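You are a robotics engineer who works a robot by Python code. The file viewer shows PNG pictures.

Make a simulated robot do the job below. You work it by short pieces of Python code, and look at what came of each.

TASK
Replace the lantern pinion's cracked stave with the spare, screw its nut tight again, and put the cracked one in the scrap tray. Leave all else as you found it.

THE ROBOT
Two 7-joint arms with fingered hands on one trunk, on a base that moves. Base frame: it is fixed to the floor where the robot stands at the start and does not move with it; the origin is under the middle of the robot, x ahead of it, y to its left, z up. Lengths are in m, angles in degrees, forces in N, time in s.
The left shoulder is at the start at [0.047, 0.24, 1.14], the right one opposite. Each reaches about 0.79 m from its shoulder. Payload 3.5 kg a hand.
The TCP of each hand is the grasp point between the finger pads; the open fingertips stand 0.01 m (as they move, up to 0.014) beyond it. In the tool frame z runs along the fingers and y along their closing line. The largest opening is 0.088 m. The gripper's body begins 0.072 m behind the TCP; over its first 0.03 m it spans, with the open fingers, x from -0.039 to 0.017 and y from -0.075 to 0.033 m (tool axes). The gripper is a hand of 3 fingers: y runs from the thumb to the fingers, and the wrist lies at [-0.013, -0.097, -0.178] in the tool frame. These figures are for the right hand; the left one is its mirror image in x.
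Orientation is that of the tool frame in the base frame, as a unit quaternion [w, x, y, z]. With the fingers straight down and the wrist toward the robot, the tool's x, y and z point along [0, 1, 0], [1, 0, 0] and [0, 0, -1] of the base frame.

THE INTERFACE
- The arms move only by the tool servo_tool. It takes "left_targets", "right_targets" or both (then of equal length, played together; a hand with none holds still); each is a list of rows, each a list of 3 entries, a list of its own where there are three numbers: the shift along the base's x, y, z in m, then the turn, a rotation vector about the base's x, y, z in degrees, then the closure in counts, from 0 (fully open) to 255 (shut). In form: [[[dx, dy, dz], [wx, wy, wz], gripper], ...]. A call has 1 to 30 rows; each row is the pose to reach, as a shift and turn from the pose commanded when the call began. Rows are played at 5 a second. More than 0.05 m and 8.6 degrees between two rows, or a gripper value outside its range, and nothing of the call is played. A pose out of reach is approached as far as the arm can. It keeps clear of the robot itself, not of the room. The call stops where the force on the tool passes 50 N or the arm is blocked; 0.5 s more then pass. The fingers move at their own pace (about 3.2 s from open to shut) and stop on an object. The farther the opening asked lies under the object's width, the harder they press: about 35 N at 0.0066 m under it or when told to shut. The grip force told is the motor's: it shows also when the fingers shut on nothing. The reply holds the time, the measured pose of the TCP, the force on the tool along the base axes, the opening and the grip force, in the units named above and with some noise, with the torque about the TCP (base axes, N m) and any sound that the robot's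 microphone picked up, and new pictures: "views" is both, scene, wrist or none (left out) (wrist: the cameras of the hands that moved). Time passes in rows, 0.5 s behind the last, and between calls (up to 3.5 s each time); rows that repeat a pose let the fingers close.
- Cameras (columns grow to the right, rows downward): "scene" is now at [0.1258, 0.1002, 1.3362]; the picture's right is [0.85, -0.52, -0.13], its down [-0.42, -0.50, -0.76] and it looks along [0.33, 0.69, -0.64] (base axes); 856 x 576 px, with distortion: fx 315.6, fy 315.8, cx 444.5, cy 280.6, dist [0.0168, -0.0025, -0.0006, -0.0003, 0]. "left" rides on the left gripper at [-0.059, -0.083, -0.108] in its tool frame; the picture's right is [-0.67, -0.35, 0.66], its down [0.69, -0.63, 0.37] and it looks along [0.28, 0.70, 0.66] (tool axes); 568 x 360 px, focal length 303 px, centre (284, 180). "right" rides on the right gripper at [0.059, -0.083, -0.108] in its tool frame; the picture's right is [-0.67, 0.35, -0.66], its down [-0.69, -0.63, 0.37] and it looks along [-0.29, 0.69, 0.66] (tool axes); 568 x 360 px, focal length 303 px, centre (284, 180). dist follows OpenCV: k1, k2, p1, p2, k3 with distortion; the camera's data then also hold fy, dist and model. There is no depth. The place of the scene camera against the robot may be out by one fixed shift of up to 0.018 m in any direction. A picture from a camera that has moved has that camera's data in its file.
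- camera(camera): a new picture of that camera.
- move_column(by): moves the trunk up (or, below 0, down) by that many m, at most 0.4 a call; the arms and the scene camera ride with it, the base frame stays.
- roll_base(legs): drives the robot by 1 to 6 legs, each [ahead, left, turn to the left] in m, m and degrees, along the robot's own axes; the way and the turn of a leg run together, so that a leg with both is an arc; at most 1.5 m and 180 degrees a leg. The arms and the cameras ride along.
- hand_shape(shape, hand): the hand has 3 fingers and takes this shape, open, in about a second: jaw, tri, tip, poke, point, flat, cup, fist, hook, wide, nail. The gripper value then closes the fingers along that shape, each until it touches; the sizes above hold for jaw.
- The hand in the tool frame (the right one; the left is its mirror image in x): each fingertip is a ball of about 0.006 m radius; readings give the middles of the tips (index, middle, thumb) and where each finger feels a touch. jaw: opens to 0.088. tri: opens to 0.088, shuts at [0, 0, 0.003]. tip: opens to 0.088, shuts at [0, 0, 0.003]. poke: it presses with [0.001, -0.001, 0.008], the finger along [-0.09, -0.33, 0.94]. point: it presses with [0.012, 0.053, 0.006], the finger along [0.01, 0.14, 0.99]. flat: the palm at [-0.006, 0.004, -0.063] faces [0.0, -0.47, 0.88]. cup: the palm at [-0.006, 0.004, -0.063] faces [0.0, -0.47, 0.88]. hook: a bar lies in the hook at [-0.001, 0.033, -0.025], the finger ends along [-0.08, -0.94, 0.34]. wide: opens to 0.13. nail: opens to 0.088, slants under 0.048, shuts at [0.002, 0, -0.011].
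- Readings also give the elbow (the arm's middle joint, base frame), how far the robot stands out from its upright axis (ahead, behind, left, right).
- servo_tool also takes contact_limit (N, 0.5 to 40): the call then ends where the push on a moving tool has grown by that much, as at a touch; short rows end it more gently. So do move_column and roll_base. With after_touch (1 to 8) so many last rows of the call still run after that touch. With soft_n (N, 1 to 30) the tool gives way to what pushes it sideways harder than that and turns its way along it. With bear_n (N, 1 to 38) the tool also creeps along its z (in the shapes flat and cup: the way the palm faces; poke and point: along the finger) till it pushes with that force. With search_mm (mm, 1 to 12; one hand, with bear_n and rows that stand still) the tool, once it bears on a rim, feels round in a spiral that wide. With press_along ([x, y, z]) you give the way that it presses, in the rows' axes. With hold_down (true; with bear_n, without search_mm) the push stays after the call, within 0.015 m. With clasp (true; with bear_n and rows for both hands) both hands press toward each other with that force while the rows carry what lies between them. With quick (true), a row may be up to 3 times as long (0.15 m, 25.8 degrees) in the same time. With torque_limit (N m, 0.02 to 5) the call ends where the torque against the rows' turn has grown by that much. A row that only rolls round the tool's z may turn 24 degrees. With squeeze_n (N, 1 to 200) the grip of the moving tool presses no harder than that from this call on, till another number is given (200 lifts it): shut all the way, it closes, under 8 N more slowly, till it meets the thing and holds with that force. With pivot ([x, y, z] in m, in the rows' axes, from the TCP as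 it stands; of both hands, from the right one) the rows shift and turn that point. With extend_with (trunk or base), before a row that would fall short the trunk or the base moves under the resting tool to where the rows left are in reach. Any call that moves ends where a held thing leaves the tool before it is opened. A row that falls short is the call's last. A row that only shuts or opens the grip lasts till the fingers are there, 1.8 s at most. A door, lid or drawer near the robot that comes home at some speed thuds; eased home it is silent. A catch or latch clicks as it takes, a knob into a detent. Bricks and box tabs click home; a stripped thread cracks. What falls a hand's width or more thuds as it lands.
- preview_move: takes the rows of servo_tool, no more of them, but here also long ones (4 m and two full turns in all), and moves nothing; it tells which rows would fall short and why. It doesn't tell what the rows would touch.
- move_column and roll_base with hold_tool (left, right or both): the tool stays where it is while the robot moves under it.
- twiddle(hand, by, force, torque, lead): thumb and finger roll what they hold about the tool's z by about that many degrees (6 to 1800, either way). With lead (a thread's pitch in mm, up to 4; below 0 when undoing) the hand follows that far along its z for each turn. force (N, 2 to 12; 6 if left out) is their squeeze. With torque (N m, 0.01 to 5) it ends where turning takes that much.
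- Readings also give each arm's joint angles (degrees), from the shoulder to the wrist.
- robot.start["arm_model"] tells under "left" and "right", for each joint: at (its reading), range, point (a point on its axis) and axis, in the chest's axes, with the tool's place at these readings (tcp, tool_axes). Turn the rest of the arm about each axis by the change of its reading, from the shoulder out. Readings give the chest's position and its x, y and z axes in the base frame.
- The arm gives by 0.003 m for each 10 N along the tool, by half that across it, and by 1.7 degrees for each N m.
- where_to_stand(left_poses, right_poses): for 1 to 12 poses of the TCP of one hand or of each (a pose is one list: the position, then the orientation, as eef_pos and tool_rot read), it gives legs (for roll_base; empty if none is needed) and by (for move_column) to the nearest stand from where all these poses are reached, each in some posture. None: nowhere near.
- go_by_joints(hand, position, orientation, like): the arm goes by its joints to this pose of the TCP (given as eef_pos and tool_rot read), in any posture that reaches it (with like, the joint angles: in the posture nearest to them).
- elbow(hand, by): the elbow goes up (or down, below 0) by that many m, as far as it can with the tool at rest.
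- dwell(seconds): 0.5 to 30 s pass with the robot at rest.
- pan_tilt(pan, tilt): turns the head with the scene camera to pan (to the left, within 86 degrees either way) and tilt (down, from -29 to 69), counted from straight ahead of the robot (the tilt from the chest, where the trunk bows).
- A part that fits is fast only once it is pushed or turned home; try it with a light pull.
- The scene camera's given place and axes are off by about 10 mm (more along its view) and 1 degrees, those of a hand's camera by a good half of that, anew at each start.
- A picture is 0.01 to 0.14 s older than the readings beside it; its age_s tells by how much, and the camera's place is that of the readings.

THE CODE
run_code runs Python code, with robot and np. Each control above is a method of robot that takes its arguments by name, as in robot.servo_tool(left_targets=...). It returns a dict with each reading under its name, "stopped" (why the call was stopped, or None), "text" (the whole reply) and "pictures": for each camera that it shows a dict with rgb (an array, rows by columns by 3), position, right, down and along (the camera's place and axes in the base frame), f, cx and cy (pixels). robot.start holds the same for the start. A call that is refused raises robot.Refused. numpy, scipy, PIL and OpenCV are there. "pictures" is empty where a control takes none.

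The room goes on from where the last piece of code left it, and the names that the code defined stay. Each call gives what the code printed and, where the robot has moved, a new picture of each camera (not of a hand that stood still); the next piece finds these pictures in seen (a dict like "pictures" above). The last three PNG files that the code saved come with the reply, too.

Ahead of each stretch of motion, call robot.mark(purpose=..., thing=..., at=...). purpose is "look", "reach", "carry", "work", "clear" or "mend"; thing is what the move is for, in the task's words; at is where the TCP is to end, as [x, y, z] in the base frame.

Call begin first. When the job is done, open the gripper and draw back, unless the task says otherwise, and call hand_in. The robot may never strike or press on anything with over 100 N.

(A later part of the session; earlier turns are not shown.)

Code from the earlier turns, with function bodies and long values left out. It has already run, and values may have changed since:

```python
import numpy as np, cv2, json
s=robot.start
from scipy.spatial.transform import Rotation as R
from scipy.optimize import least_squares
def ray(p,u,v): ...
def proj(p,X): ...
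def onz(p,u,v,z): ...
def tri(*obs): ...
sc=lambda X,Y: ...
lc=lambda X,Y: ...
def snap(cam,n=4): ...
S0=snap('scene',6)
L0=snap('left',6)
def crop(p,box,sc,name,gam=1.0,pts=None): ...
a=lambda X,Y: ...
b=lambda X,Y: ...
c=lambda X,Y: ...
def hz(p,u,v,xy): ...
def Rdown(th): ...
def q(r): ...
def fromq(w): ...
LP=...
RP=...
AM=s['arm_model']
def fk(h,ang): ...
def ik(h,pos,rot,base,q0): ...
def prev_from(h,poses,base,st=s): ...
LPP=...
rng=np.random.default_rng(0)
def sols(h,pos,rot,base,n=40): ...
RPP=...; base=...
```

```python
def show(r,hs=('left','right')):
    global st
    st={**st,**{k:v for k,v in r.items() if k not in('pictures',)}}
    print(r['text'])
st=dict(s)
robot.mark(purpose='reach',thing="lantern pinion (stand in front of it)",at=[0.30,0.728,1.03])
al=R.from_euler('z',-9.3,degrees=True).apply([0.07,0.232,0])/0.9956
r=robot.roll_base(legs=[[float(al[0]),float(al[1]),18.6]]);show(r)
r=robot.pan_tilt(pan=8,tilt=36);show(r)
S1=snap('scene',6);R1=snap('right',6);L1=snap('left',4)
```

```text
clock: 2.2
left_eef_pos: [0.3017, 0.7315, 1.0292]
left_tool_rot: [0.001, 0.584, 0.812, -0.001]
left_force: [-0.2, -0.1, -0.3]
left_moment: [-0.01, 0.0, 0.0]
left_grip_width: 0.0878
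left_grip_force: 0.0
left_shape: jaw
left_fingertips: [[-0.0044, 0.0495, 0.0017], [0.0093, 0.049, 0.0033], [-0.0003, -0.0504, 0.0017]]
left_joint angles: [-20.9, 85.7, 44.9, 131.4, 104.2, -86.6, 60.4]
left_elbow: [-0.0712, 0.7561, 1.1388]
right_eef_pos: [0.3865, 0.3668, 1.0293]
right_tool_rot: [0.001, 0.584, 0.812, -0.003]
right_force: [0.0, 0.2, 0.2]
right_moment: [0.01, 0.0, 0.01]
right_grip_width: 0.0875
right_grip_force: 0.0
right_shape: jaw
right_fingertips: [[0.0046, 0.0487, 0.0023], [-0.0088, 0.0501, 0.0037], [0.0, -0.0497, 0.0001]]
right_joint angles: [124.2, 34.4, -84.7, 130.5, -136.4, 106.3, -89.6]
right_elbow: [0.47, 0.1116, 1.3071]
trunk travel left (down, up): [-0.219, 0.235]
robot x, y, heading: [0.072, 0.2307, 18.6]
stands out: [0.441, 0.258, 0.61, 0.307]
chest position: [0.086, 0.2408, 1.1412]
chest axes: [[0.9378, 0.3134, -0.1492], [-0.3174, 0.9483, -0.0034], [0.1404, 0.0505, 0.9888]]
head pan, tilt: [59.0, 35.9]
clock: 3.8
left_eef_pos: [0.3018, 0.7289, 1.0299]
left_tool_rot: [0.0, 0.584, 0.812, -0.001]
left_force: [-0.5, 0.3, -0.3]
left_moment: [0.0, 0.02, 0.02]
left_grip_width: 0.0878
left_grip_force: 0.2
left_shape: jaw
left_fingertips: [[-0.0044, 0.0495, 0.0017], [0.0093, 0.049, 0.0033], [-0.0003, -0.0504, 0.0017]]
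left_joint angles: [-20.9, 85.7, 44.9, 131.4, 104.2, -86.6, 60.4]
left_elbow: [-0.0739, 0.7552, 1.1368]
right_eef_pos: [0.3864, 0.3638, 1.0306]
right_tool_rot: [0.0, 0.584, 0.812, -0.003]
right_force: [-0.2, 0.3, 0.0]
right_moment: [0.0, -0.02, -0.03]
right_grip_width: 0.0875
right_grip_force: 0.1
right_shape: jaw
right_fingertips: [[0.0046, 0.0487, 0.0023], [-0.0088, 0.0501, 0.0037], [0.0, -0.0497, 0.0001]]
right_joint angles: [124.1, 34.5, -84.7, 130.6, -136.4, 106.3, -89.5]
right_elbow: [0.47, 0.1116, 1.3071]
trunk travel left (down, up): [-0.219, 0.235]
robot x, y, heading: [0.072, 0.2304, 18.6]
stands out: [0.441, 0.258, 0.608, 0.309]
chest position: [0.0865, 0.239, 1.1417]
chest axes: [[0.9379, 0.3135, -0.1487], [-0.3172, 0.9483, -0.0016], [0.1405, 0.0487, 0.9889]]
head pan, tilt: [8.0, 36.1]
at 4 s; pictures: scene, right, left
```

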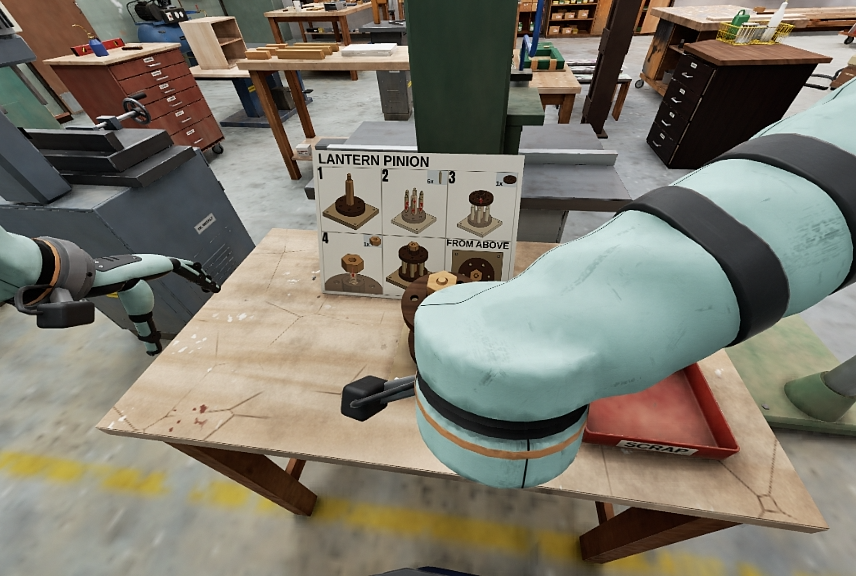

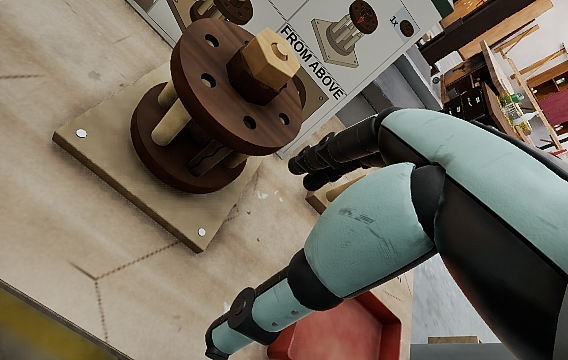

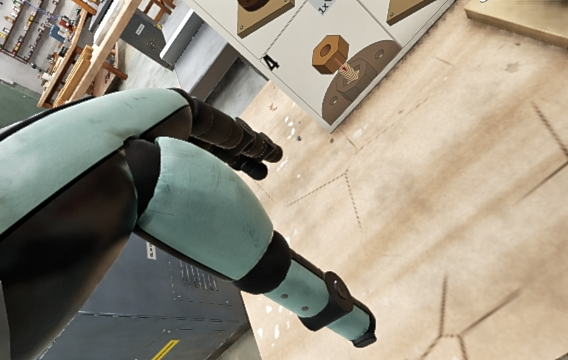

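```python
crop(R1,(120,0,330,200),6,'a.png',0.7)
crop(S1,(305,145,530,310),6,'b.png',0.9)
crop(L1,(230,0,470,140),5,'c.png',0.9)
CAM={'right':(np.array([0.059,-0.083,-0.108]),np.array([[-0.67,0.35,-0.66],[-0.69,-0.63,0.37],[-0.29,0.69,0.66]])),'left':(np.array([-0.059,-0.083,-0.108]),np.array([[-0.67,-0.35,0.66],[0.69,-0.63,0.37],[0.28,0.70,0.66]]))}
def vcam(h,pos,rot):
    o,A=CAM[h];A=rot.apply(A);return dict(position=np.array(pos)+rot.apply(o),right=A[0],down=A[1],along=A[2],f=303.3,cx=284,cy=180)
U=np.array([0.948,0.319,0]);V=np.array([-0.319,0.948,0]);Z=np.array([0,0,1.])
uv=lambda u,v,z:u*U+v*V+z*Z
T=np.array([[0.518,0.458,1.0],[0.489,0.424,0.875],[0.518,0.458,1.05],[0.691,0.289,0.93]])
for p,th in [(uv(.52,.10,1.0),139),(uv(.52,.13,0.98),125),(uv(.53,.12,0.98),110),(uv(.54,.12,1.0),120)]:
    print(p,th,proj(vcam('right',p,Rdown(th)),T).round().tolist())
    for m,x,e in sols('right',p,Rdown(th),(0.072,0.23,18.6),25)[:3]: print('   ',round(m),x.round(),e)
```

```text
[0.4611 0.2607 1.    ] 139 [[462.0, 300.0], [321.0, 289.0], [532.0, 292.0], [312.0, 789.0]]
    31 [  64.   48.  -35.  113. -108.  112.   98.] [ 0.496  -0.0498  1.057 ]
    30 [ 73.  57. -48. 114. -93.  96. 101.] [ 0.5017 -0.0699  1.1116]
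    30 [ 82.  62. -61. 114. -82.  85. 100.] [ 0.5016 -0.0768  1.1553]
[0.4515 0.2891 0.98  ] 125 [[466.0, 257.0], [315.0, 265.0], [541.0, 243.0], [387.0, 760.0]]
    27 [  54.   34.  -24.  117.  132. -122.   12.] [ 0.4719 -0.0081  0.9852]
    27 [  60.   44.  -35.  117.  129. -104.    2.] [ 0.4897 -0.0401  1.0327]
    27 [ 63.  48. -38. 117. 129. -98.  -1.] [ 0.494  -0.0481  1.0496]
[0.4642 0.2828 0.98  ] 110 [[439.0, 186.0], [302.0, 216.0], [504.0, 163.0], [416.0, 561.0]]
    23 [  51.   35.  -21.  121. -139.  120.  121.] [ 0.4637 -0.0217  0.9761]
    23 [  51.   36.  -22.  121. -136.  117.  122.] [ 0.4665 -0.0273  0.9822]
    23 [ 60.  51. -37. 121. 120. -93.  10.] [ 0.4875 -0.0699  1.0514]
[0.4736 0.286  1.    ] 120 [[425.0, 219.0], [292.0, 236.0], [487.0, 200.0], [356.0, 620.0]]
    30 [  56.   35.  -22.  114. -132.  123.  110.] [ 0.4798 -0.0102  0.9993]
    29 [  59.   41.  -27.  115.  131. -113.    9.] [ 0.4878 -0.0287  1.0221]
    29 [  63.   48.  -35.  115.  130. -101.    3.] [ 0.4958 -0.049   1.0558]
at 4 s; pictures: a.png, b.png, c.png
```

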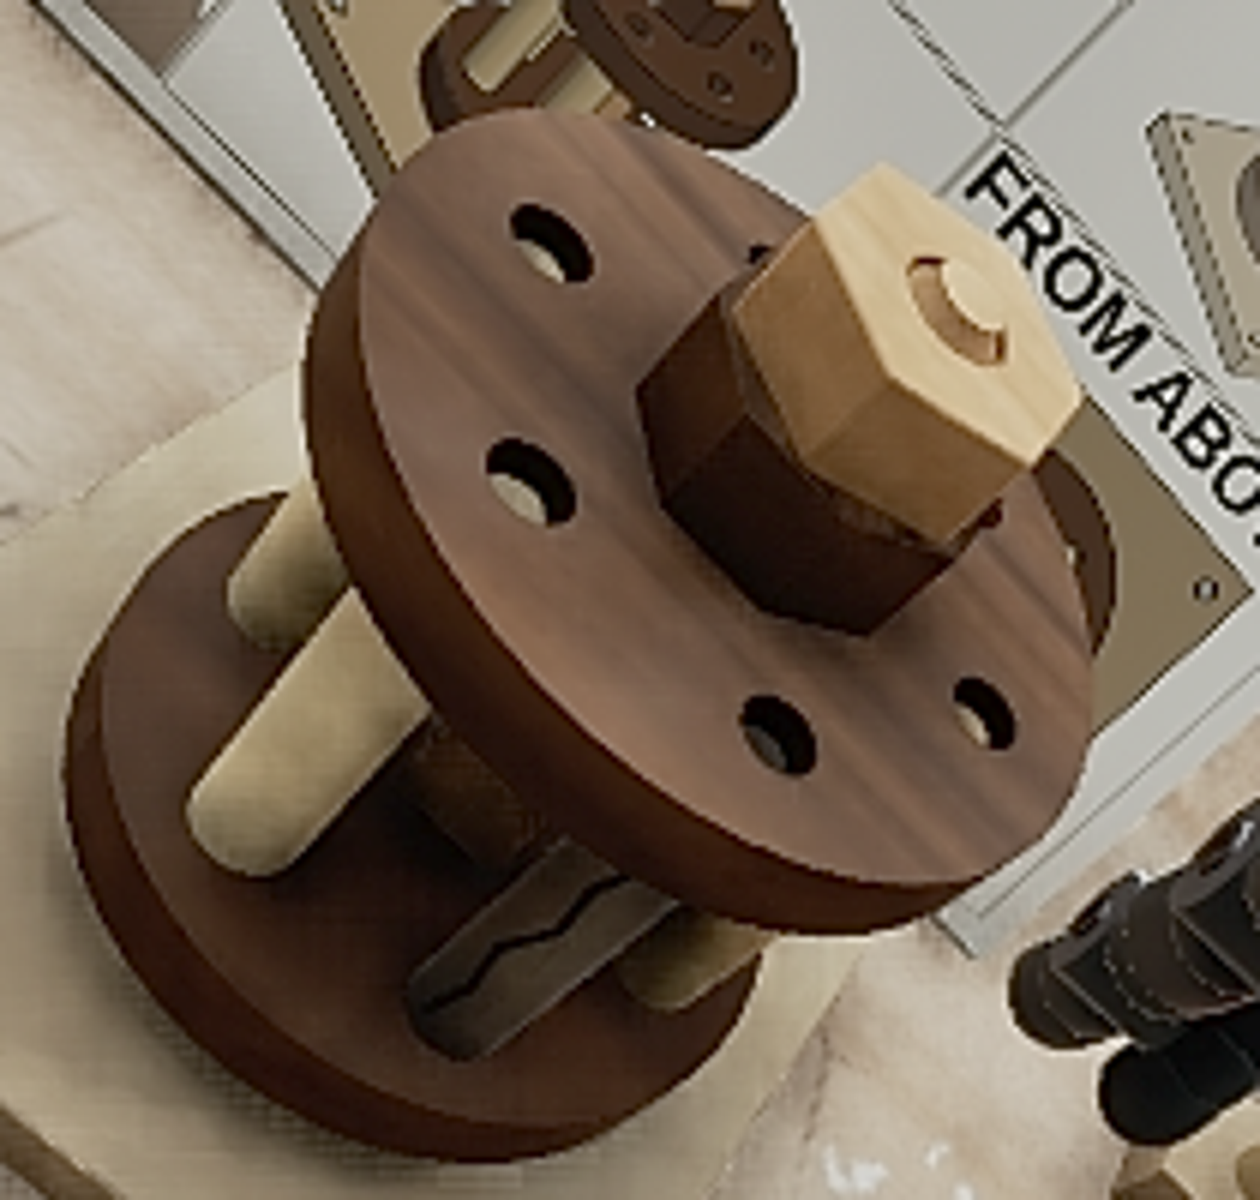

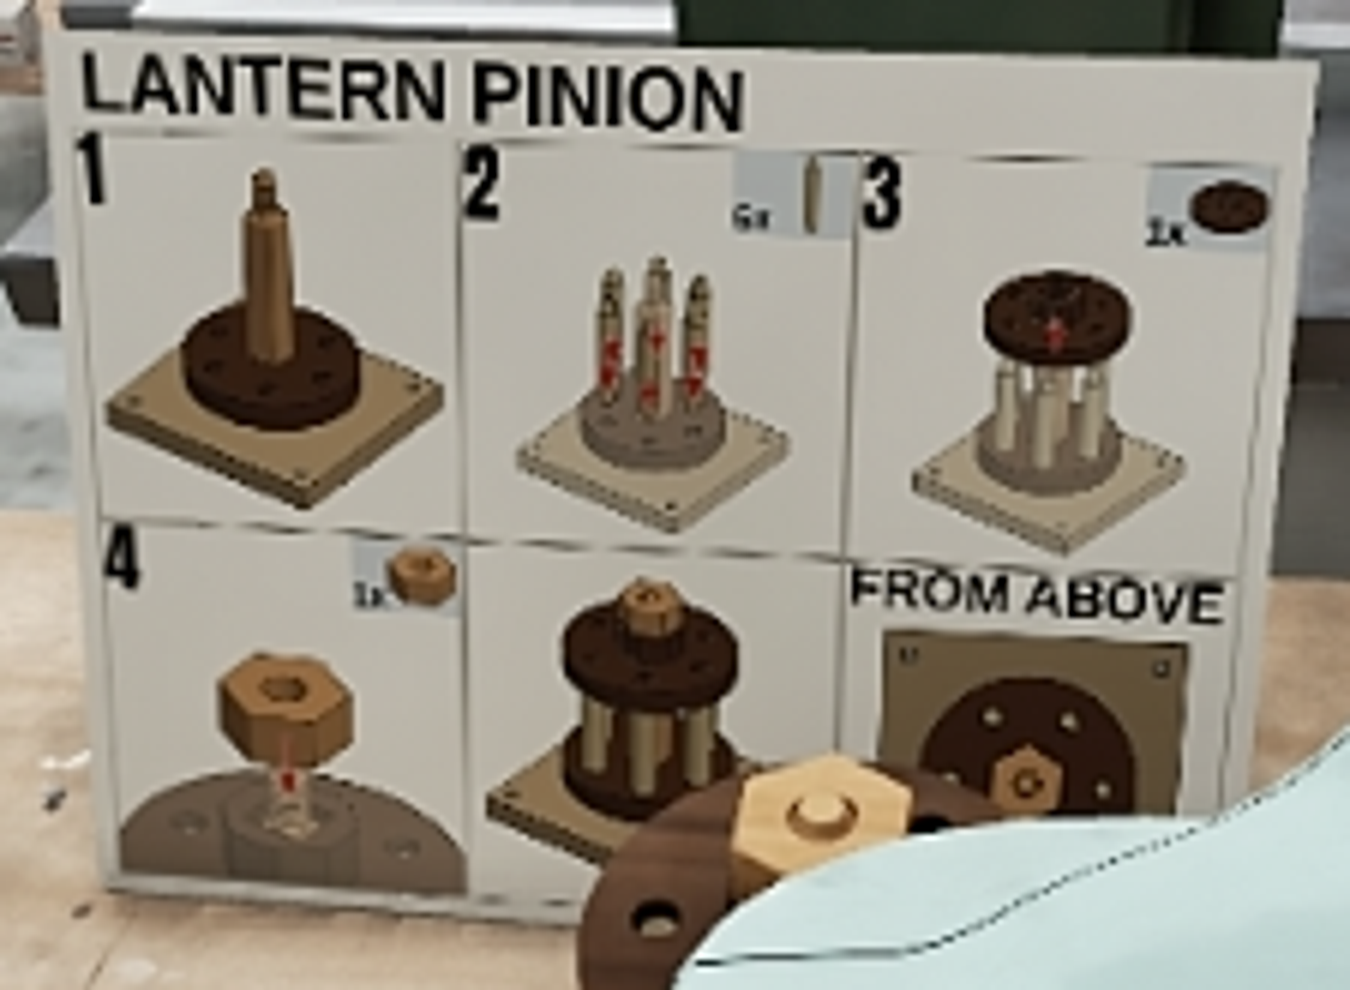

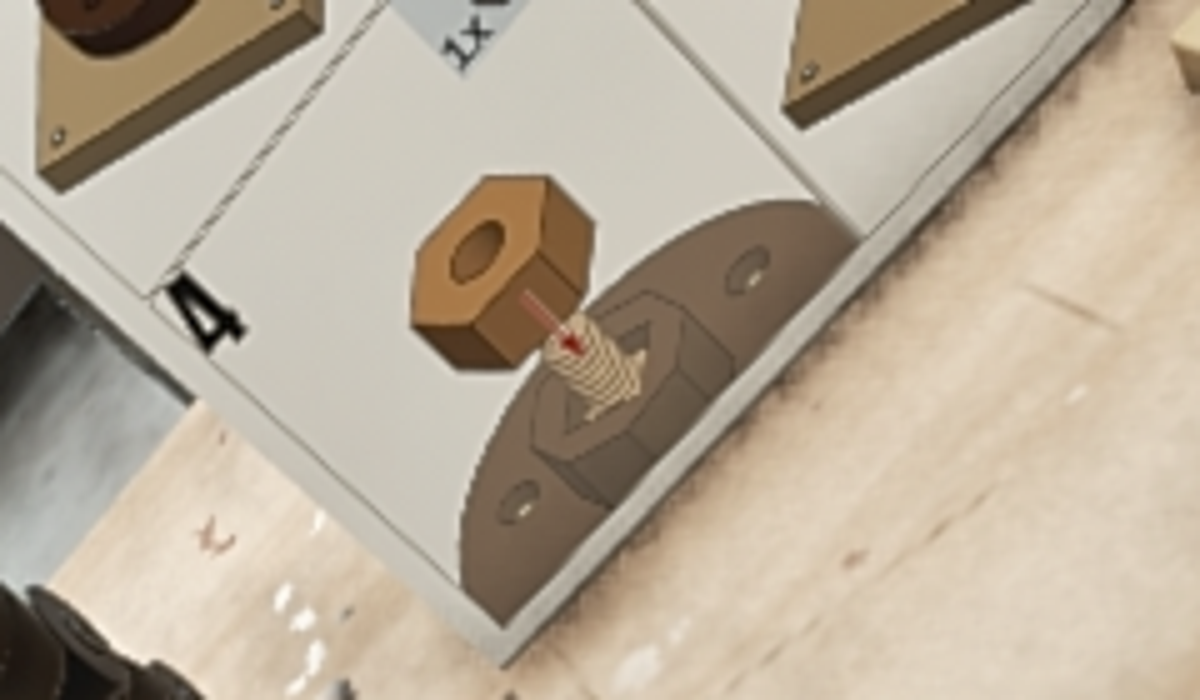

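```python
def fkw(h,a):
    Rc=np.array(st['chest axes']).T;pc=np.array(st['chest position']);p,Rm,pts=fk(h,a);return Rc@p+pc,Rc@Rm,pts@Rc.T+pc
base=(0.072+0.001,0.2304+0.004,18.7)
q0=np.array(st['right_joint angles'])
print(fkw('right',q0)[0])
for p,th in [([0.565,0.28,1.04],90),([0.565,0.28,1.04],100)]:
  for like in ([85,50,-65,100,-85,85,100],[105,55,-95,100,-50,60,70]):
    x,e,pts=ik('right',np.array(p),Rdown(th),base,np.array(like,float));print(x.round(1),e,pts[3],proj(vcam('right',p,Rdown(th)),T).round().tolist())
    for t in np.linspace(0,1,9):
        pp,Rm,pts=fkw('right',q0+(x-q0)*t);print('  ',pp,Rm[:,2],round(np.linalg.norm(pp[:2]-[0.518,0.458]),3))
```

```text
[0.3851 0.3619 1.031 ]
[ 82.9  66.4 -56.7 108.  -97.1  73.8 147.1] 0.0009914745907784923 [ 0.4956 -0.0881  1.1704] [[286.0, 71.0], [182.0, 131.0], [326.0, 34.0], [298.0, 355.0]]
   [0.3851 0.3619 1.031 ] [-0.0019 -0.0001 -1.    ] 0.164
   [0.3987 0.3809 1.0398] [-0.1517  0.3579 -0.9213] 0.142
   [0.4255 0.3906 1.0507] [-0.086   0.6574 -0.7486] 0.114
   [0.4605 0.3869 1.0581] [ 0.1516  0.7924 -0.5908] 0.091
   [0.4958 0.3701 1.0586] [ 0.4369  0.7226 -0.5357] 0.091
   [0.5243 0.3446 1.0527] [ 0.621   0.492  -0.6102] 0.114
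   [0.5428 0.3169 1.0446] [ 0.5995  0.2124 -0.7717] 0.143
   [0.5535 0.2929 1.0392] [ 0.3623  0.0165 -0.9319] 0.169
   [0.563  0.2751 1.0406] [-0.0001  0.0001 -1.    ] 0.188
[ 127.9   68.1 -117.6  108.1  -51.3   39.8  135. ] 0.0018227633809757163 [ 0.4601 -0.0606  1.3146] [[286.0, 71.0], [182.0, 131.0], [326.0, 34.0], [298.0, 355.0]]
   [0.3851 0.3619 1.031 ] [-0.0019 -0.0001 -1.    ] 0.164
   [0.4054 0.3613 1.025 ] [-0.1372  0.2447 -0.9598] 0.148
   [0.4314 0.3578 1.0228] [-0.1001  0.4939 -0.8637] 0.132
   [0.4611 0.3482 1.0223] [ 0.0949  0.6415 -0.7612] 0.124
   [0.49   0.3317 1.0218] [ 0.3551  0.6133 -0.7055] 0.129
   [0.5135 0.3112 1.0211] [ 0.5428  0.4158 -0.7297] 0.147
   [0.5303 0.2922 1.0219] [ 0.5426  0.1499 -0.8265] 0.166
   [0.5441 0.28   1.0273] [ 0.3304 -0.0306 -0.9433] 0.18
   [0.563  0.2751 1.0406] [-0.0001  0.0001 -1.    ] 0.188
[ 84.4  65.2 -58.5 103.7 -90.3  76.4 132.3] 0.0006592111693397312 [ 0.4988 -0.0804  1.1728] [[310.0, 94.0], [205.0, 143.0], [351.0, 62.0], [289.0, 382.0]]
   [0.3851 0.3619 1.031 ] [-0.0019 -0.0001 -1.    ] 0.164
   [0.3989 0.379  1.0383] [-0.1576  0.3313 -0.9302] 0.143
   [0.4247 0.3879 1.0476] [-0.1119  0.6191 -0.7773] 0.117
   [0.4583 0.385  1.0538] [ 0.099   0.7647 -0.6366] 0.094
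   [0.4927 0.3699 1.0542] [ 0.3652  0.7236 -0.5856] 0.092
   [0.5213 0.346  1.0493] [ 0.5501  0.5249 -0.6495] 0.112
   [0.5408 0.319  1.0425] [ 0.5506  0.2617 -0.7927] 0.141
   [0.5529 0.2944 1.0383] [ 0.344   0.0543 -0.9374] 0.167
   [0.563  0.2751 1.0406] [-0.0001  0.0001 -1.    ] 0.188
[ 121.1   68.1 -109.4  103.9  -51.4   49.6  120.8] 0.0011674024863577968 [ 0.4715 -0.0616  1.294 ] [[310.0, 94.0], [205.0, 143.0], [351.0, 62.0], [289.0, 382.0]]
   [0.3851 0.3619 1.031 ] [-0.0019 -0.0001 -1.    ] 0.164
   [0.4052 0.3614 1.0259] [-0.146   0.2341 -0.9612] 0.149
   [0.4306 0.3583 1.0241] [-0.124   0.4759 -0.8707] 0.133
   [0.4595 0.3498 1.0237] [ 0.05    0.6268 -0.7775] 0.123
   [0.488  0.3348 1.0231] [ 0.2914  0.618  -0.7302] 0.127
   [0.512  0.3154 1.0224] [ 0.4754  0.45   -0.756 ] 0.143
   [0.53   0.2965 1.0232] [ 0.4936  0.205  -0.8452] 0.162
   [0.5447 0.2827 1.0284] [ 0.3124  0.0152 -0.9498] 0.177
   [0.563  0.2751 1.0406] [-0.0001  0.0001 -1.    ] 0.188
at 4 s; pictures: none, as the robot has not moved
```

```python
base=(0.0708,0.2312,18.7)
HP=np.array([[0,0.062,0.009],[0,-0.057,0.009],[0,0.06,-0.05],[0.08,-0.09,-0.1],[-0.024,0.06,0]])
for p,th in [([0.56,0.23,1.05],110),([0.55,0.24,1.05],105),([0.53,0.22,1.05],105)]:
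  for like in ([85,50,-65,100,-85,85,100],[100,55,-85,100,-60,60,90]):
    x,e,pts=ik('right',np.array(p),Rdown(th),base,np.array(like,float));print(p,th,x.round(1),round(e,3),pts[3],proj(vcam('right',p,Rdown(th)),T).round().tolist())
    d=[]
    for t in np.linspace(0,1,30):
        pp,Rm,pts=fkw('right',q0+(x-q0)*t);W=pp+HP@Rm.T
        rr=np.linalg.norm(W[:,:2]-[0.518,0.458],axis=1)
        d.append(min(np.hypot(np.maximum(rr-.025,0),np.maximum(W[:,2]-1.01,0)).min(),np.hypot(np.maximum(rr-.066,0),np.maximum(W[:,2]-.97,0)).min()))
    print('   clear',min(d))
```

```text
[0.56, 0.23, 1.05] 110 [ 83.6  71.6 -58.  103.4 -82.2  83.1 113.6] 0.0 [ 0.4817 -0.1122  1.1826] [[345.0, 118.0], [249.0, 152.0], [383.0, 94.0], [304.0, 363.0]]
   clear 0.06304669123151117
[0.56, 0.23, 1.05] 110 [106.4  75.7 -89.6 103.8 -62.4  68.4 108.1] 0.0 [ 0.4674 -0.1078  1.2515] [[345.0, 118.0], [249.0, 152.0], [383.0, 94.0], [304.0, 363.0]]
   clear 0.06342688400795361
[0.55, 0.24, 1.05] 105 [ 83.2  71.7 -57.2 107.3 -84.6  79.1 123.7] 0.001 [ 0.4812 -0.1133  1.1821] [[336.0, 114.0], [239.0, 152.0], [375.0, 88.0], [308.0, 366.0]]
   clear 0.06297313210522025
[0.55, 0.24, 1.05] 105 [107.7  76.2 -90.3 107.8 -64.1  62.9 118.4] 0.001 [ 0.4652 -0.1089  1.2556] [[336.0, 114.0], [239.0, 152.0], [375.0, 88.0], [308.0, 366.0]]
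   clear 0.06344608356533196
[0.53, 0.22, 1.05] 105 [ 81.2  76.8 -55.8 113.5 -82.5  77.2 125.1] 0.001 [ 0.4664 -0.1361  1.1868] [[352.0, 124.0], [257.0, 159.0], [390.0, 101.0], [329.0, 363.0]]
   clear 0.06456843026680956
[0.53, 0.22, 1.05] 105 [107.1  81.2 -89.4 114.  -64.9  62.3 120. ] 0.001 [ 0.4507 -0.1314  1.2555] [[352.0, 124.0], [257.0, 159.0], [390.0, 101.0], [329.0, 363.0]]
   clear 0.06459895407229437
at 4 s; pictures: none, as the robot has not moved
```

```python
p=[0.56,0.245,1.05]
x,e,pts=ik('right',np.array(p),Rdown(97),base,np.array([85,50,-65,100,-85,85,100.]));print(x)
robot.mark(purpose='reach',thing='cracked stave (ready beside the pinion)',at=p)
def show(r,hs=('left','right')):
    global st
    st={**st,**{k:v for k,v in r.items() if k not in('pictures',)}}
    skip=('trunk travel','stands out','chest axes','head pan','robot x')+tuple(h+'_' for h in('left','right') if h not in hs)
    print('\n'.join(l for l in r['text'].split('\n') if not l.startswith(skip)))
r=robot.go_by_joints(hand='right',position=p,orientation=q(Rdown(97)),like=x.round(1).tolist());show(r)
S2=snap('scene',6);R2=snap('right',6);L2=snap('left',4)
```

```text
[ 82.9831  71.7367 -56.8151 107.9785 -88.4078  76.0304 133.735 ]
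clock: 7.8
left_eef_pos: [0.3019, 0.7285, 1.0301]
left_tool_rot: [0.0, 0.584, 0.812, -0.001]
left_force: [-0.8, 0.3, 0.9]
left_moment: [0.0, -0.01, 0.0]
left_grip_width: 0.0878
left_grip_force: 0.0
left_shape: jaw
left_fingertips: [[-0.0044, 0.0495, 0.0017], [0.0093, 0.049, 0.0033], [-0.0003, -0.0504, 0.0017]]
left_joint angles: [-20.9, 85.6, 44.8, 131.4, 104.1, -86.6, 60.2]
left_elbow: [-0.071, 0.7569, 1.1375]
right_eef_pos: [0.5603, 0.2458, 1.0494]
right_tool_rot: [0.002, -0.061, 0.998, 0.0]
right_force: [0.3, -0.9, -0.5]
right_moment: [0.05, 0.0, 0.02]
right_grip_width: 0.0875
right_grip_force: 0.1
right_shape: jaw
right_fingertips: [[0.0046, 0.0487, 0.0023], [-0.0088, 0.0501, 0.0037], [0.0, -0.0497, 0.0001]]
right_joint angles: [81.5, 71.2, -54.6, 108.3, -89.9, 77.3, 133.9]
right_elbow: [0.4788, -0.1147, 1.1801]
chest position: [0.0854, 0.238, 1.1431]
at 8 s; pictures: scene, right
```

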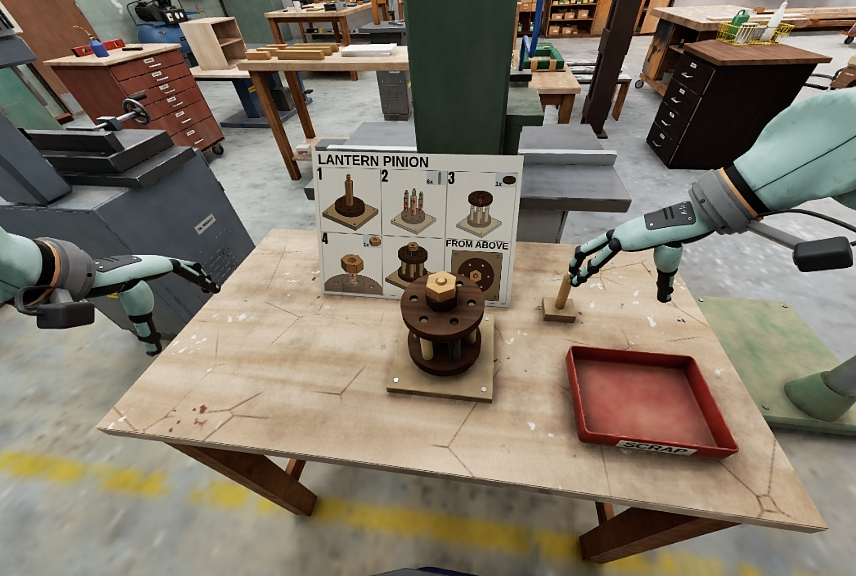

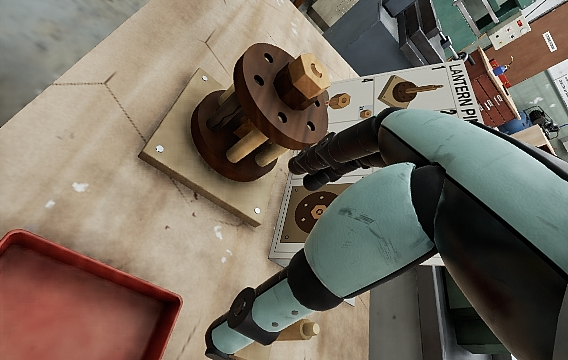

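```python
crop(S2,(380,260,510,410),8,'a.png',0.7)
crop(R2,(130,30,340,235),6,'b.png',0.7)
crop(R1,(40,100,280,300),5,'c.png',0.8)
```

```text
at 8 s; pictures: a.png, b.png, c.png
```

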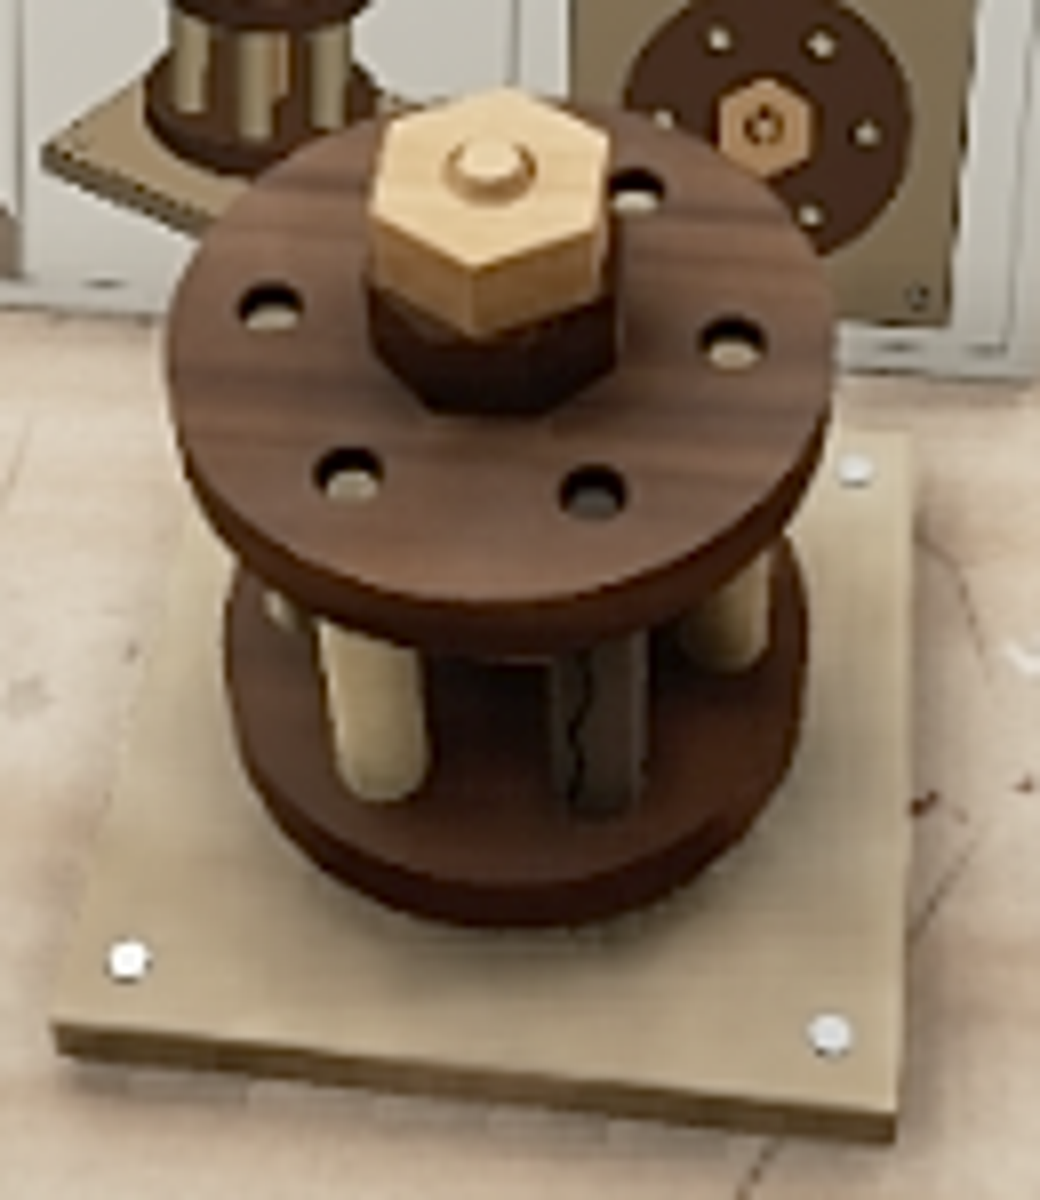

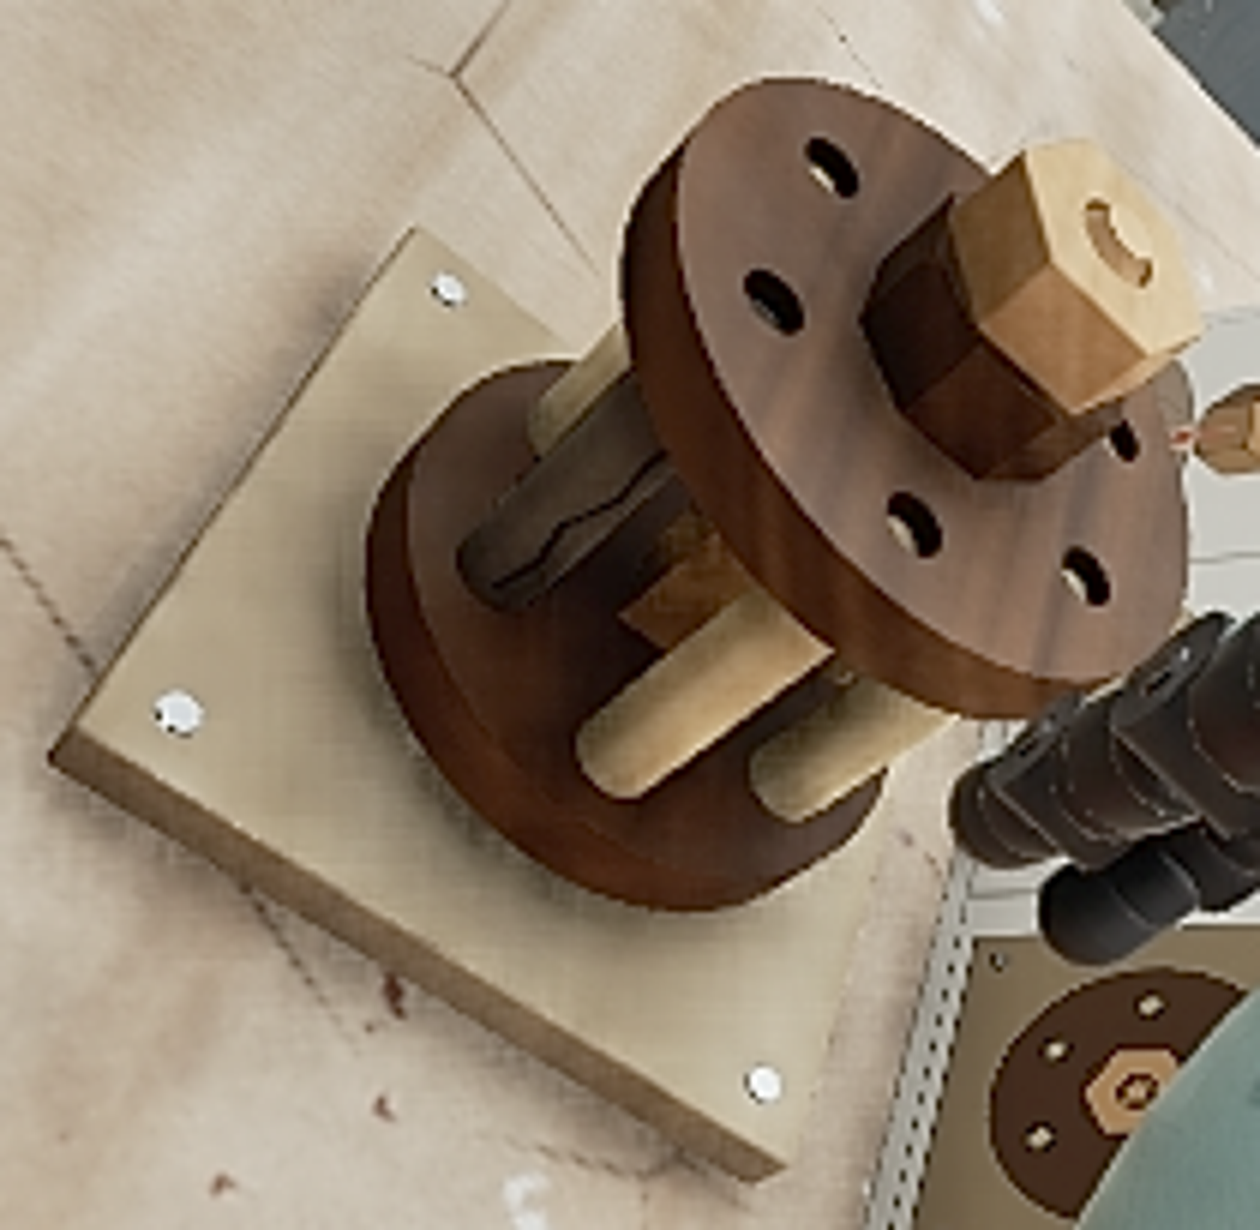

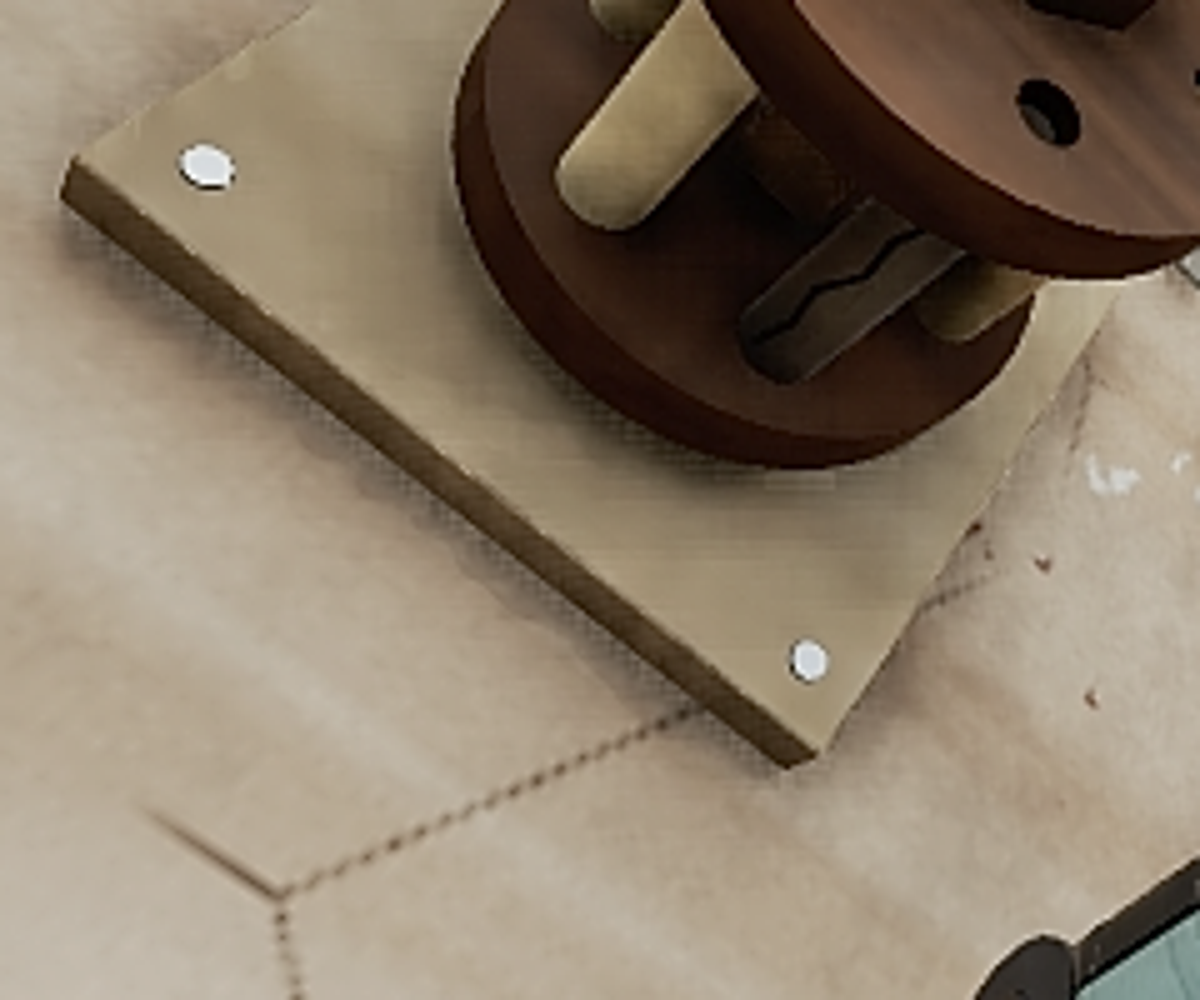

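```python
VIEWS={'S0':(S0,'scene0',True),'L0':(L0,'left',True),'S2':(S2,'scene',False),'R1':(R1,'right',False),'R2':(R2,'right',False)}
OBS=[]
def add(v,x0,y0,k,**pts):
    for n,(X,Y) in pts.items(): OBS.append((v,n,x0+X/k,y0+Y/k))
add('S2',380,260,8,h0=(593,492),h1=(733,343),h2=(635,190),h4=(271,307),h5=(349,474),nt3=(471,267),nt4=(603,224),nt5=(609,131),nt0=(508,86),nt1=(390,121),nt2=(367,209),nb3=(474,343),sFL=(128,961),sFR=(830,1033),sBR=(855,468),ptFL=(52,1021),ptFR=(897,1115),pbFR=(893,1143))
add('R1',120,0,6,h4=(552,243),h5=(531,482),h0=(778,735),h1=(984,713),nt3=(886,373),nt4=(1032,468),nt5=(1083,388),nt1=(882,161),nt2=(815,217),nb2=(733,316),nb3=(803,464),nb4=(946,546))
add('R1',40,100,5,sFL=(207,166),sFR=(809,661),ptFL=(76,156),ptFR=(820,754),pbFL=(60,198),pbFR=(787,770),tJ=(281,896),tA=(1043,564),tB=(1091,698))
add('R2',130,30,6,h5=(832,167),h0=(774,301),h1=(915,525),h2=(1086,576),nt3=(1026,150),nt4=(1050,260),nt5=(1146,355),nt0=(1202,332),nt2=(1088,141),nb3=(951,208),nb4=(977,323),nb5=(1072,415),sFL=(449,289),sFR=(178,712),sBR=(764,1084),ptFL=(414,227),ptFR=(79,723),ptBR=(790,1165),pbFR=(48,762),pbBR=(750,1184),tJ=(455,74),tA=(381,1105),tB=(220,1184))
add('L0',220,100,5,h0=(238,393),sFR=(867,459),sBR=(433,254),ptFR=(960,427),pbFR=(989,455),tA=(740,221),tB=(876,137))
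add('L0',60,0,3,tJ=(1185,857))
add('S0',475,205,8,h4=(390,280),h5=(392,386),h0=(570,441),h1=(739,380),h2=(716,273),sFL=(152,770),sFR=(665,993),sBR=(903,647),nt4=(624,232),nt5=(671,184),nt0=(620,137),nb4=(624,295))
G0=dict(cx=.518,cy=.458,a0=-131,rh=.045,zd=.967,n0=15,rn=.023,znt=1.008,znb=.99,ap=19,ws=.072,wp=.085,zp=.847,zs=.848,zt=.835)
FREE={'tJ':[.367,.376],'tA':[.57,.35],'tB':[.53,.31]}
SG={'FL':(-1,1),'FR':(-1,-1),'BR':(1,-1),'BL':(1,1)}
def pol(g,r,a,z): return np.array([g['cx']+r*np.cos(np.radians(a)),g['cy']+r*np.sin(np.radians(a)),z])
def mpt(g,F,n):
    if n in F: return np.r_[F[n],g['zt']] if len(F[n])==2 else np.array(F[n])
    if n[0]=='h': return pol(g,g['rh'],g['a0']+60*int(n[1]),g['zd'])
    if n[:2]=='nt': return pol(g,g['rn'],g['n0']+60*int(n[2]),g['znt'])
    if n[:2]=='nb': return pol(g,g['rn'],g['n0']+60*int(n[2]),g['znb'])
    a,b=SG[n[-2:]];an=g['ap']+np.degrees(np.arctan2(b,a))
    if n[0]=='s': return pol(g,g['ws']*2**.5,an,g['zs'])
    return pol(g,g['wp']*2**.5,an,g['zp'] if n[1]=='t' else g['zt'])
def corr(p,e):
    A=np.array([p['right'],p['down'],p['along']]).T;A2=A@R.from_rotvec(e[3:6]).as_matrix();d=dict(p)
    d['position']=np.array(p['position'])+A@e[:3];d['right'],d['down'],d['along']=A2.T;return d
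EXTRA=[]
def BA(verbose=True):
    global G,FF,CE,VC
    gk=list(G0);fkeys=list(FREE);cams=sorted({v[1] for v in VIEWS.values()});vk=list(VIEWS)
    x0=np.r_[[G0[k] for k in gk],np.concatenate([FREE[k] for k in fkeys]),np.zeros(6*len(cams)+6*len(vk))]
    def un(x):
        g=dict(zip(gk,x));i=len(gk);F={}
        for k in fkeys: F[k]=x[i:i+len(FREE[k])];i+=len(FREE[k])
        ce={c:x[i+6*j:i+6*j+6] for j,c in enumerate(cams)};i+=6*len(cams)
        ve={c:x[i+6*j:i+6*j+6] for j,c in enumerate(vk)};return g,F,ce,ve
    def f(x):
        g,F,ce,ve=un(x);vc={k:corr(corr(v[0],ce[v[1]]),ve[k]) for k,v in VIEWS.items()}
        res=[(proj(vc[v],mpt(g,F,n))[0]-[u,w])/0.3 for v,n,u,w in OBS]
        for c in cams: res.append(ce[c]/(np.r_[[.012]*3,[.017]*3] if c[0]=='s' else np.r_[[.004]*3,[.008]*3]))
        for k in vk: res.append(ve[k]/(np.r_[[.003]*3,[.004]*3] if VIEWS[k][2] else np.r_[[.0006]*3,[.0015]*3]))
        for e in EXTRA: res.append(np.atleast_1d(e(g,F,ce)))
        return np.concatenate(res)
    r=least_squares(f,x0,x_scale='jac',loss='soft_l1',f_scale=2);G,FF,CE,ve=un(r.x)
    VC={k:corr(corr(v[0],CE[v[1]]),ve[k]) for k,v in VIEWS.items()}
    sd=np.sqrt(np.diag(np.linalg.pinv(r.jac.T@r.jac)))
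    print({k:(round(float(G[k]),4),round(float(sd[i]),4)) for i,k in enumerate(gk)});print(FF)
    for c in cams: print(c,CE[c][:3]*1000,np.degrees(CE[c][3:]))
    for c in vk: print(c,ve[c][:3]*1000,np.degrees(ve[c][3:]))
    e=r.fun[:2*len(OBS)].reshape(-1,2)*.3;print('rms',np.sqrt((e**2).mean()),[(o[0],o[1],x.round(1).tolist()) for o,x in zip(OBS,e) if np.abs(x).max()>0.7])
BA()
for X,Y in [(637,393),(665,505),(760,607),(866,634)]:
    d=onz(VC['R1'],120+X/6,Y/6,G['zd'])[:2]-[G['cx'],G['cy']];print(np.linalg.norm(d),np.degrees(np.arctan2(d[1],d[0])))
```

```text
{'cx': (0.5119, 0.0009), 'cy': (0.4683, 0.0011), 'a0': (-130.45, 0.33), 'rh': (0.0457, 0.0005), 'zd': (0.9704, 0.0039), 'n0': (19.2323, 0.3922), 'rn': (0.0238, 0.0003), 'znt': (1.0117, 0.0037), 'znb': (0.9931, 0.0038), 'ap': (19.6617, 0.3062), 'ws': (0.0745, 0.0008), 'wp': (0.0883, 0.001), 'zp': (0.8406, 0.0049), 'zs': (0.8424, 0.0049), 'zt': (0.8248, 0.005)}
{'tJ': array([0.3668, 0.3905]), 'tA': array([0.5514, 0.3578]), 'tB': array([0.5409, 0.3215])}
left [-3.4495  4.1762  3.5475] [-0.2595  0.0056  0.5131]
right [2.9343 2.6076 1.6622] [0.3746 0.1318 0.2363]
scene [ -5.6629   0.4065 -12.3048] [ 0.1162 -0.87    0.123 ]
scene0 [-3.7828 -0.9273 -9.5788] [ 0.1648 -0.8306 -0.0205]
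S0 [-0.2417 -0.0596 -0.5548] [ 0.0091 -0.0425 -0.0011]
L0 [-1.8447  2.2297  1.9255] [-0.063   0.0014  0.1154]
S2 [-0.0142  0.001  -0.0272] [ 0.0009 -0.0062  0.001 ]
R1 [ 0.1394  0.051  -0.0069] [-0.0064  0.028   0.0355]
R2 [-0.0765  0.0048  0.0433] [ 0.0187 -0.0233 -0.027 ]
rms 8.439816853331719 [('S2', 'nt4', [-1.0, 0.4]), ('S2', 'nb3', [0.3, -0.8]), ('R1', 'nt3', [0.8, 0.8]), ('R1', 'nt5', [0.0, 1.9]), ('R1', 'nb2', [-0.2, -1.1]), ('R1', 'nb4', [-0.7, -0.3]), ('R2', 'nb3', [-0.1, 1.1]), ('R2', 'tJ', [-100.1, 40.4])]
0.024923408437920555 131.5883704009572
0.02434491597634023 176.70888566082917
0.02462779569922044 -138.01321369037956
0.025046926710418006 -90.64642015493915
at 8 s; pictures: none, as the robot has not moved
```

```python
OBS[:]=[o for o in OBS if o[:2]!=('R2','tJ')]
from scipy.spatial.transform import Slerp
from scipy.interpolate import PchipInterpolator
CMD={'left':[np.array([0.3018,0.7287,1.030]),Rdown(18.55),0],'right':[np.array([0.56,0.245,1.05]),Rdown(97),0]}
def rows_for(h,wps,step=0.03,astep=6.0,n=None,ease=True):
    """wps: list of (pos,rot or None,grip or None); smooth path through them"""
    p0,r0,g0=CMD[h];P=[p0];Rs=[r0];Gs=[g0]
    for p,r_,g in wps:
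        P.append(np.array(p,float));Rs.append(Rs[-1] if r_ is None else r_);Gs.append(Gs[-1] if g is None else g)
    L=[max(np.linalg.norm(P[i+1]-P[i])/step,np.degrees((Rs[i+1]*Rs[i].inv()).magnitude())/astep,1e-3) for i in range(len(wps))]
    t=np.r_[0,np.cumsum(L)]
    if n is None: n=int(np.ceil(t[-1]*(1.25 if ease else 1)))
    w=np.arange(1,n+1)/n
    if ease: w=0.5*w+0.5*(3*w**2-2*w**3)
    tt=np.clip(w*t[-1],0,t[-1]);pp=PchipInterpolator(t,np.array(P))(tt);rr=Slerp(t,R.concatenate(Rs))(tt);gg=np.interp(tt,t,Gs)
    return [[(pp[i]-p0).tolist(),(rr[i]*r0.inv()).as_rotvec(degrees=True).tolist(),int(round(gg[i]))] for i in range(n)],[P[-1],Rs[-1],Gs[-1]]
def mv(h,wps,step=0.03,astep=6.0,n=None,ease=True,hold=0,quiet=False,**kw):
    rows,end=rows_for(h,wps,step,astep,n,ease);rows+= [rows[-1]]*hold
    r=robot.servo_tool(**{h+'_targets':rows},**kw)
    if r['stopped']: CMD[h]=[np.array(r[h+'_eef_pos']),fromq(r[h+'_tool_rot']),end[2]]
    else: CMD[h]=end
    show(r,(h,))
    print('ERR mm',(np.array(r[h+'_eef_pos'])-end[0])*1000,'deg',(fromq(r[h+'_tool_rot'])*end[1].inv()).as_rotvec(degrees=True));return r
def pv(h,wps,**k): print(robot.preview_move(**{h+'_targets':rows_for(h,wps,**k)[0]})['text'].split('\n')[0])
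T[0]=[0.513,0.466,1.0]
print(proj(vcam('left',[0.41,0.565,1.04],Rdown(-5)),T))
pv('left',[([0.41,0.565,1.04],Rdown(-5),60),([0.513,0.466,1.04],Rdown(-11),60),([0.513,0.466,0.98],None,None)])
robot.mark(purpose='reach',thing='nut',at=[0.513,0.466,1.003])
r=robot.hand_shape(shape='tip',hand='left');show(r,('left',))
r=mv('left',[([0.41,0.565,1.04],Rdown(-5),50)])
L3=snap('left',6);S3=snap('scene',6);R3=snap('right',6)
```

```text
[[351.6909  60.3928]
 [466.6247 115.1927]
 [315.7336  -1.4679]
 [398.8099 -67.9462]]
left hand would fall short: row 12, 13, 14, 15, 16, 17 (row 12: joint 1, 2 at its end (1 is at the shoulder); short by 0.018 m and 1.0 degrees; another posture of the arm reaches the last pose; with extend_with the robot looks for a place from which the rows are in reach)
clock: 8.7
left_eef_pos: [0.3019, 0.7285, 1.03]
left_tool_rot: [0.0, 0.584, 0.812, -0.001]
left_force: [0.0, 0.1, -0.6]
left_moment: [-0.05, 0.02, -0.01]
left_grip_width: 0.086
left_grip_force: 0.1
left_shape: tip
left_fingertips: [[0.0005, 0.0482, 0.0016], [0.0082, -0.0033, -0.0361], [-0.0003, -0.0504, 0.0017]]
left_joint angles: [-20.9, 85.6, 44.8, 131.4, 104.1, -86.5, 60.2]
left_elbow: [-0.071, 0.7569, 1.1375]
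chest position: [0.0854, 0.2381, 1.1431]
clock: 11.7
left_eef_pos: [0.4075, 0.5644, 1.0413]
left_tool_rot: [-0.002, 0.736, 0.676, 0.0]
left_force: [0.8, 0.6, 0.9]
left_moment: [0.03, 0.0, 0.01]
left_grip_width: 0.0722
left_grip_force: 0.0
left_shape: tip
left_fingertips: [[0.0005, 0.0413, 0.0044], [0.0074, -0.0033, -0.0402], [0.0002, -0.0417, 0.0042]]
left_joint angles: [-20.6, 134.8, 35.2, 129.2, 102.4, -39.4, 57.6]
left_elbow: [0.073, 0.7044, 1.3338]
left joints allow a turn about the tool's z of: [70.0, -60.0]
chest position: [0.0855, 0.2367, 1.1414]
ERR mm [-2.5 -0.6  1.3] deg [0.1691 0.1549 0.1336]
at 12 s; pictures: scene, left
```

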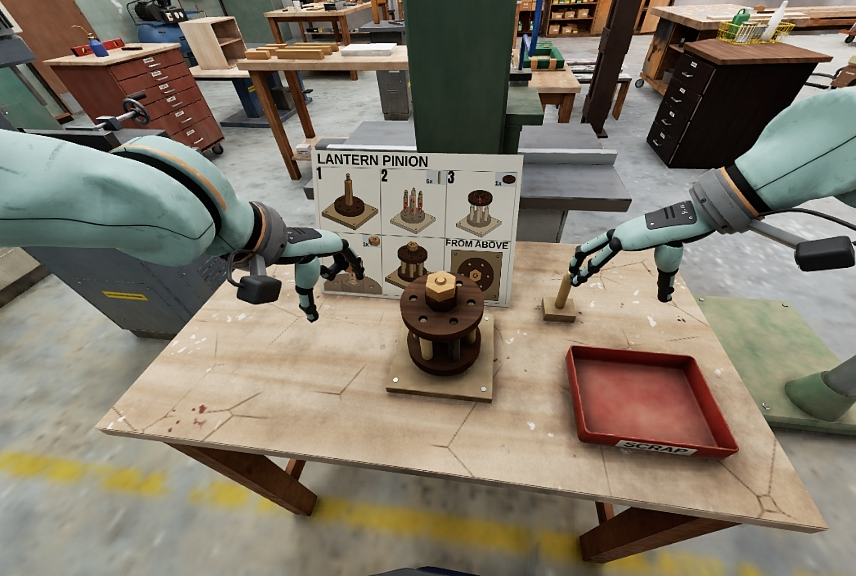

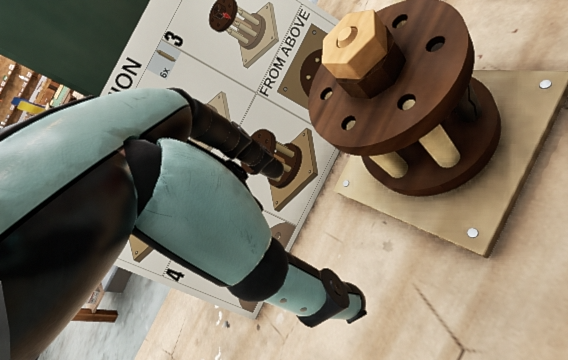

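```python
crop(L3,(295,0,475,170),7,'a.png',0.7)
crop(L3,(330,50,568,280),5,'b.png',0.8)
crop(R2,(40,50,200,210),6,'c.png',0.8)
```

```text
at 12 s; pictures: a.png, b.png, c.png
```

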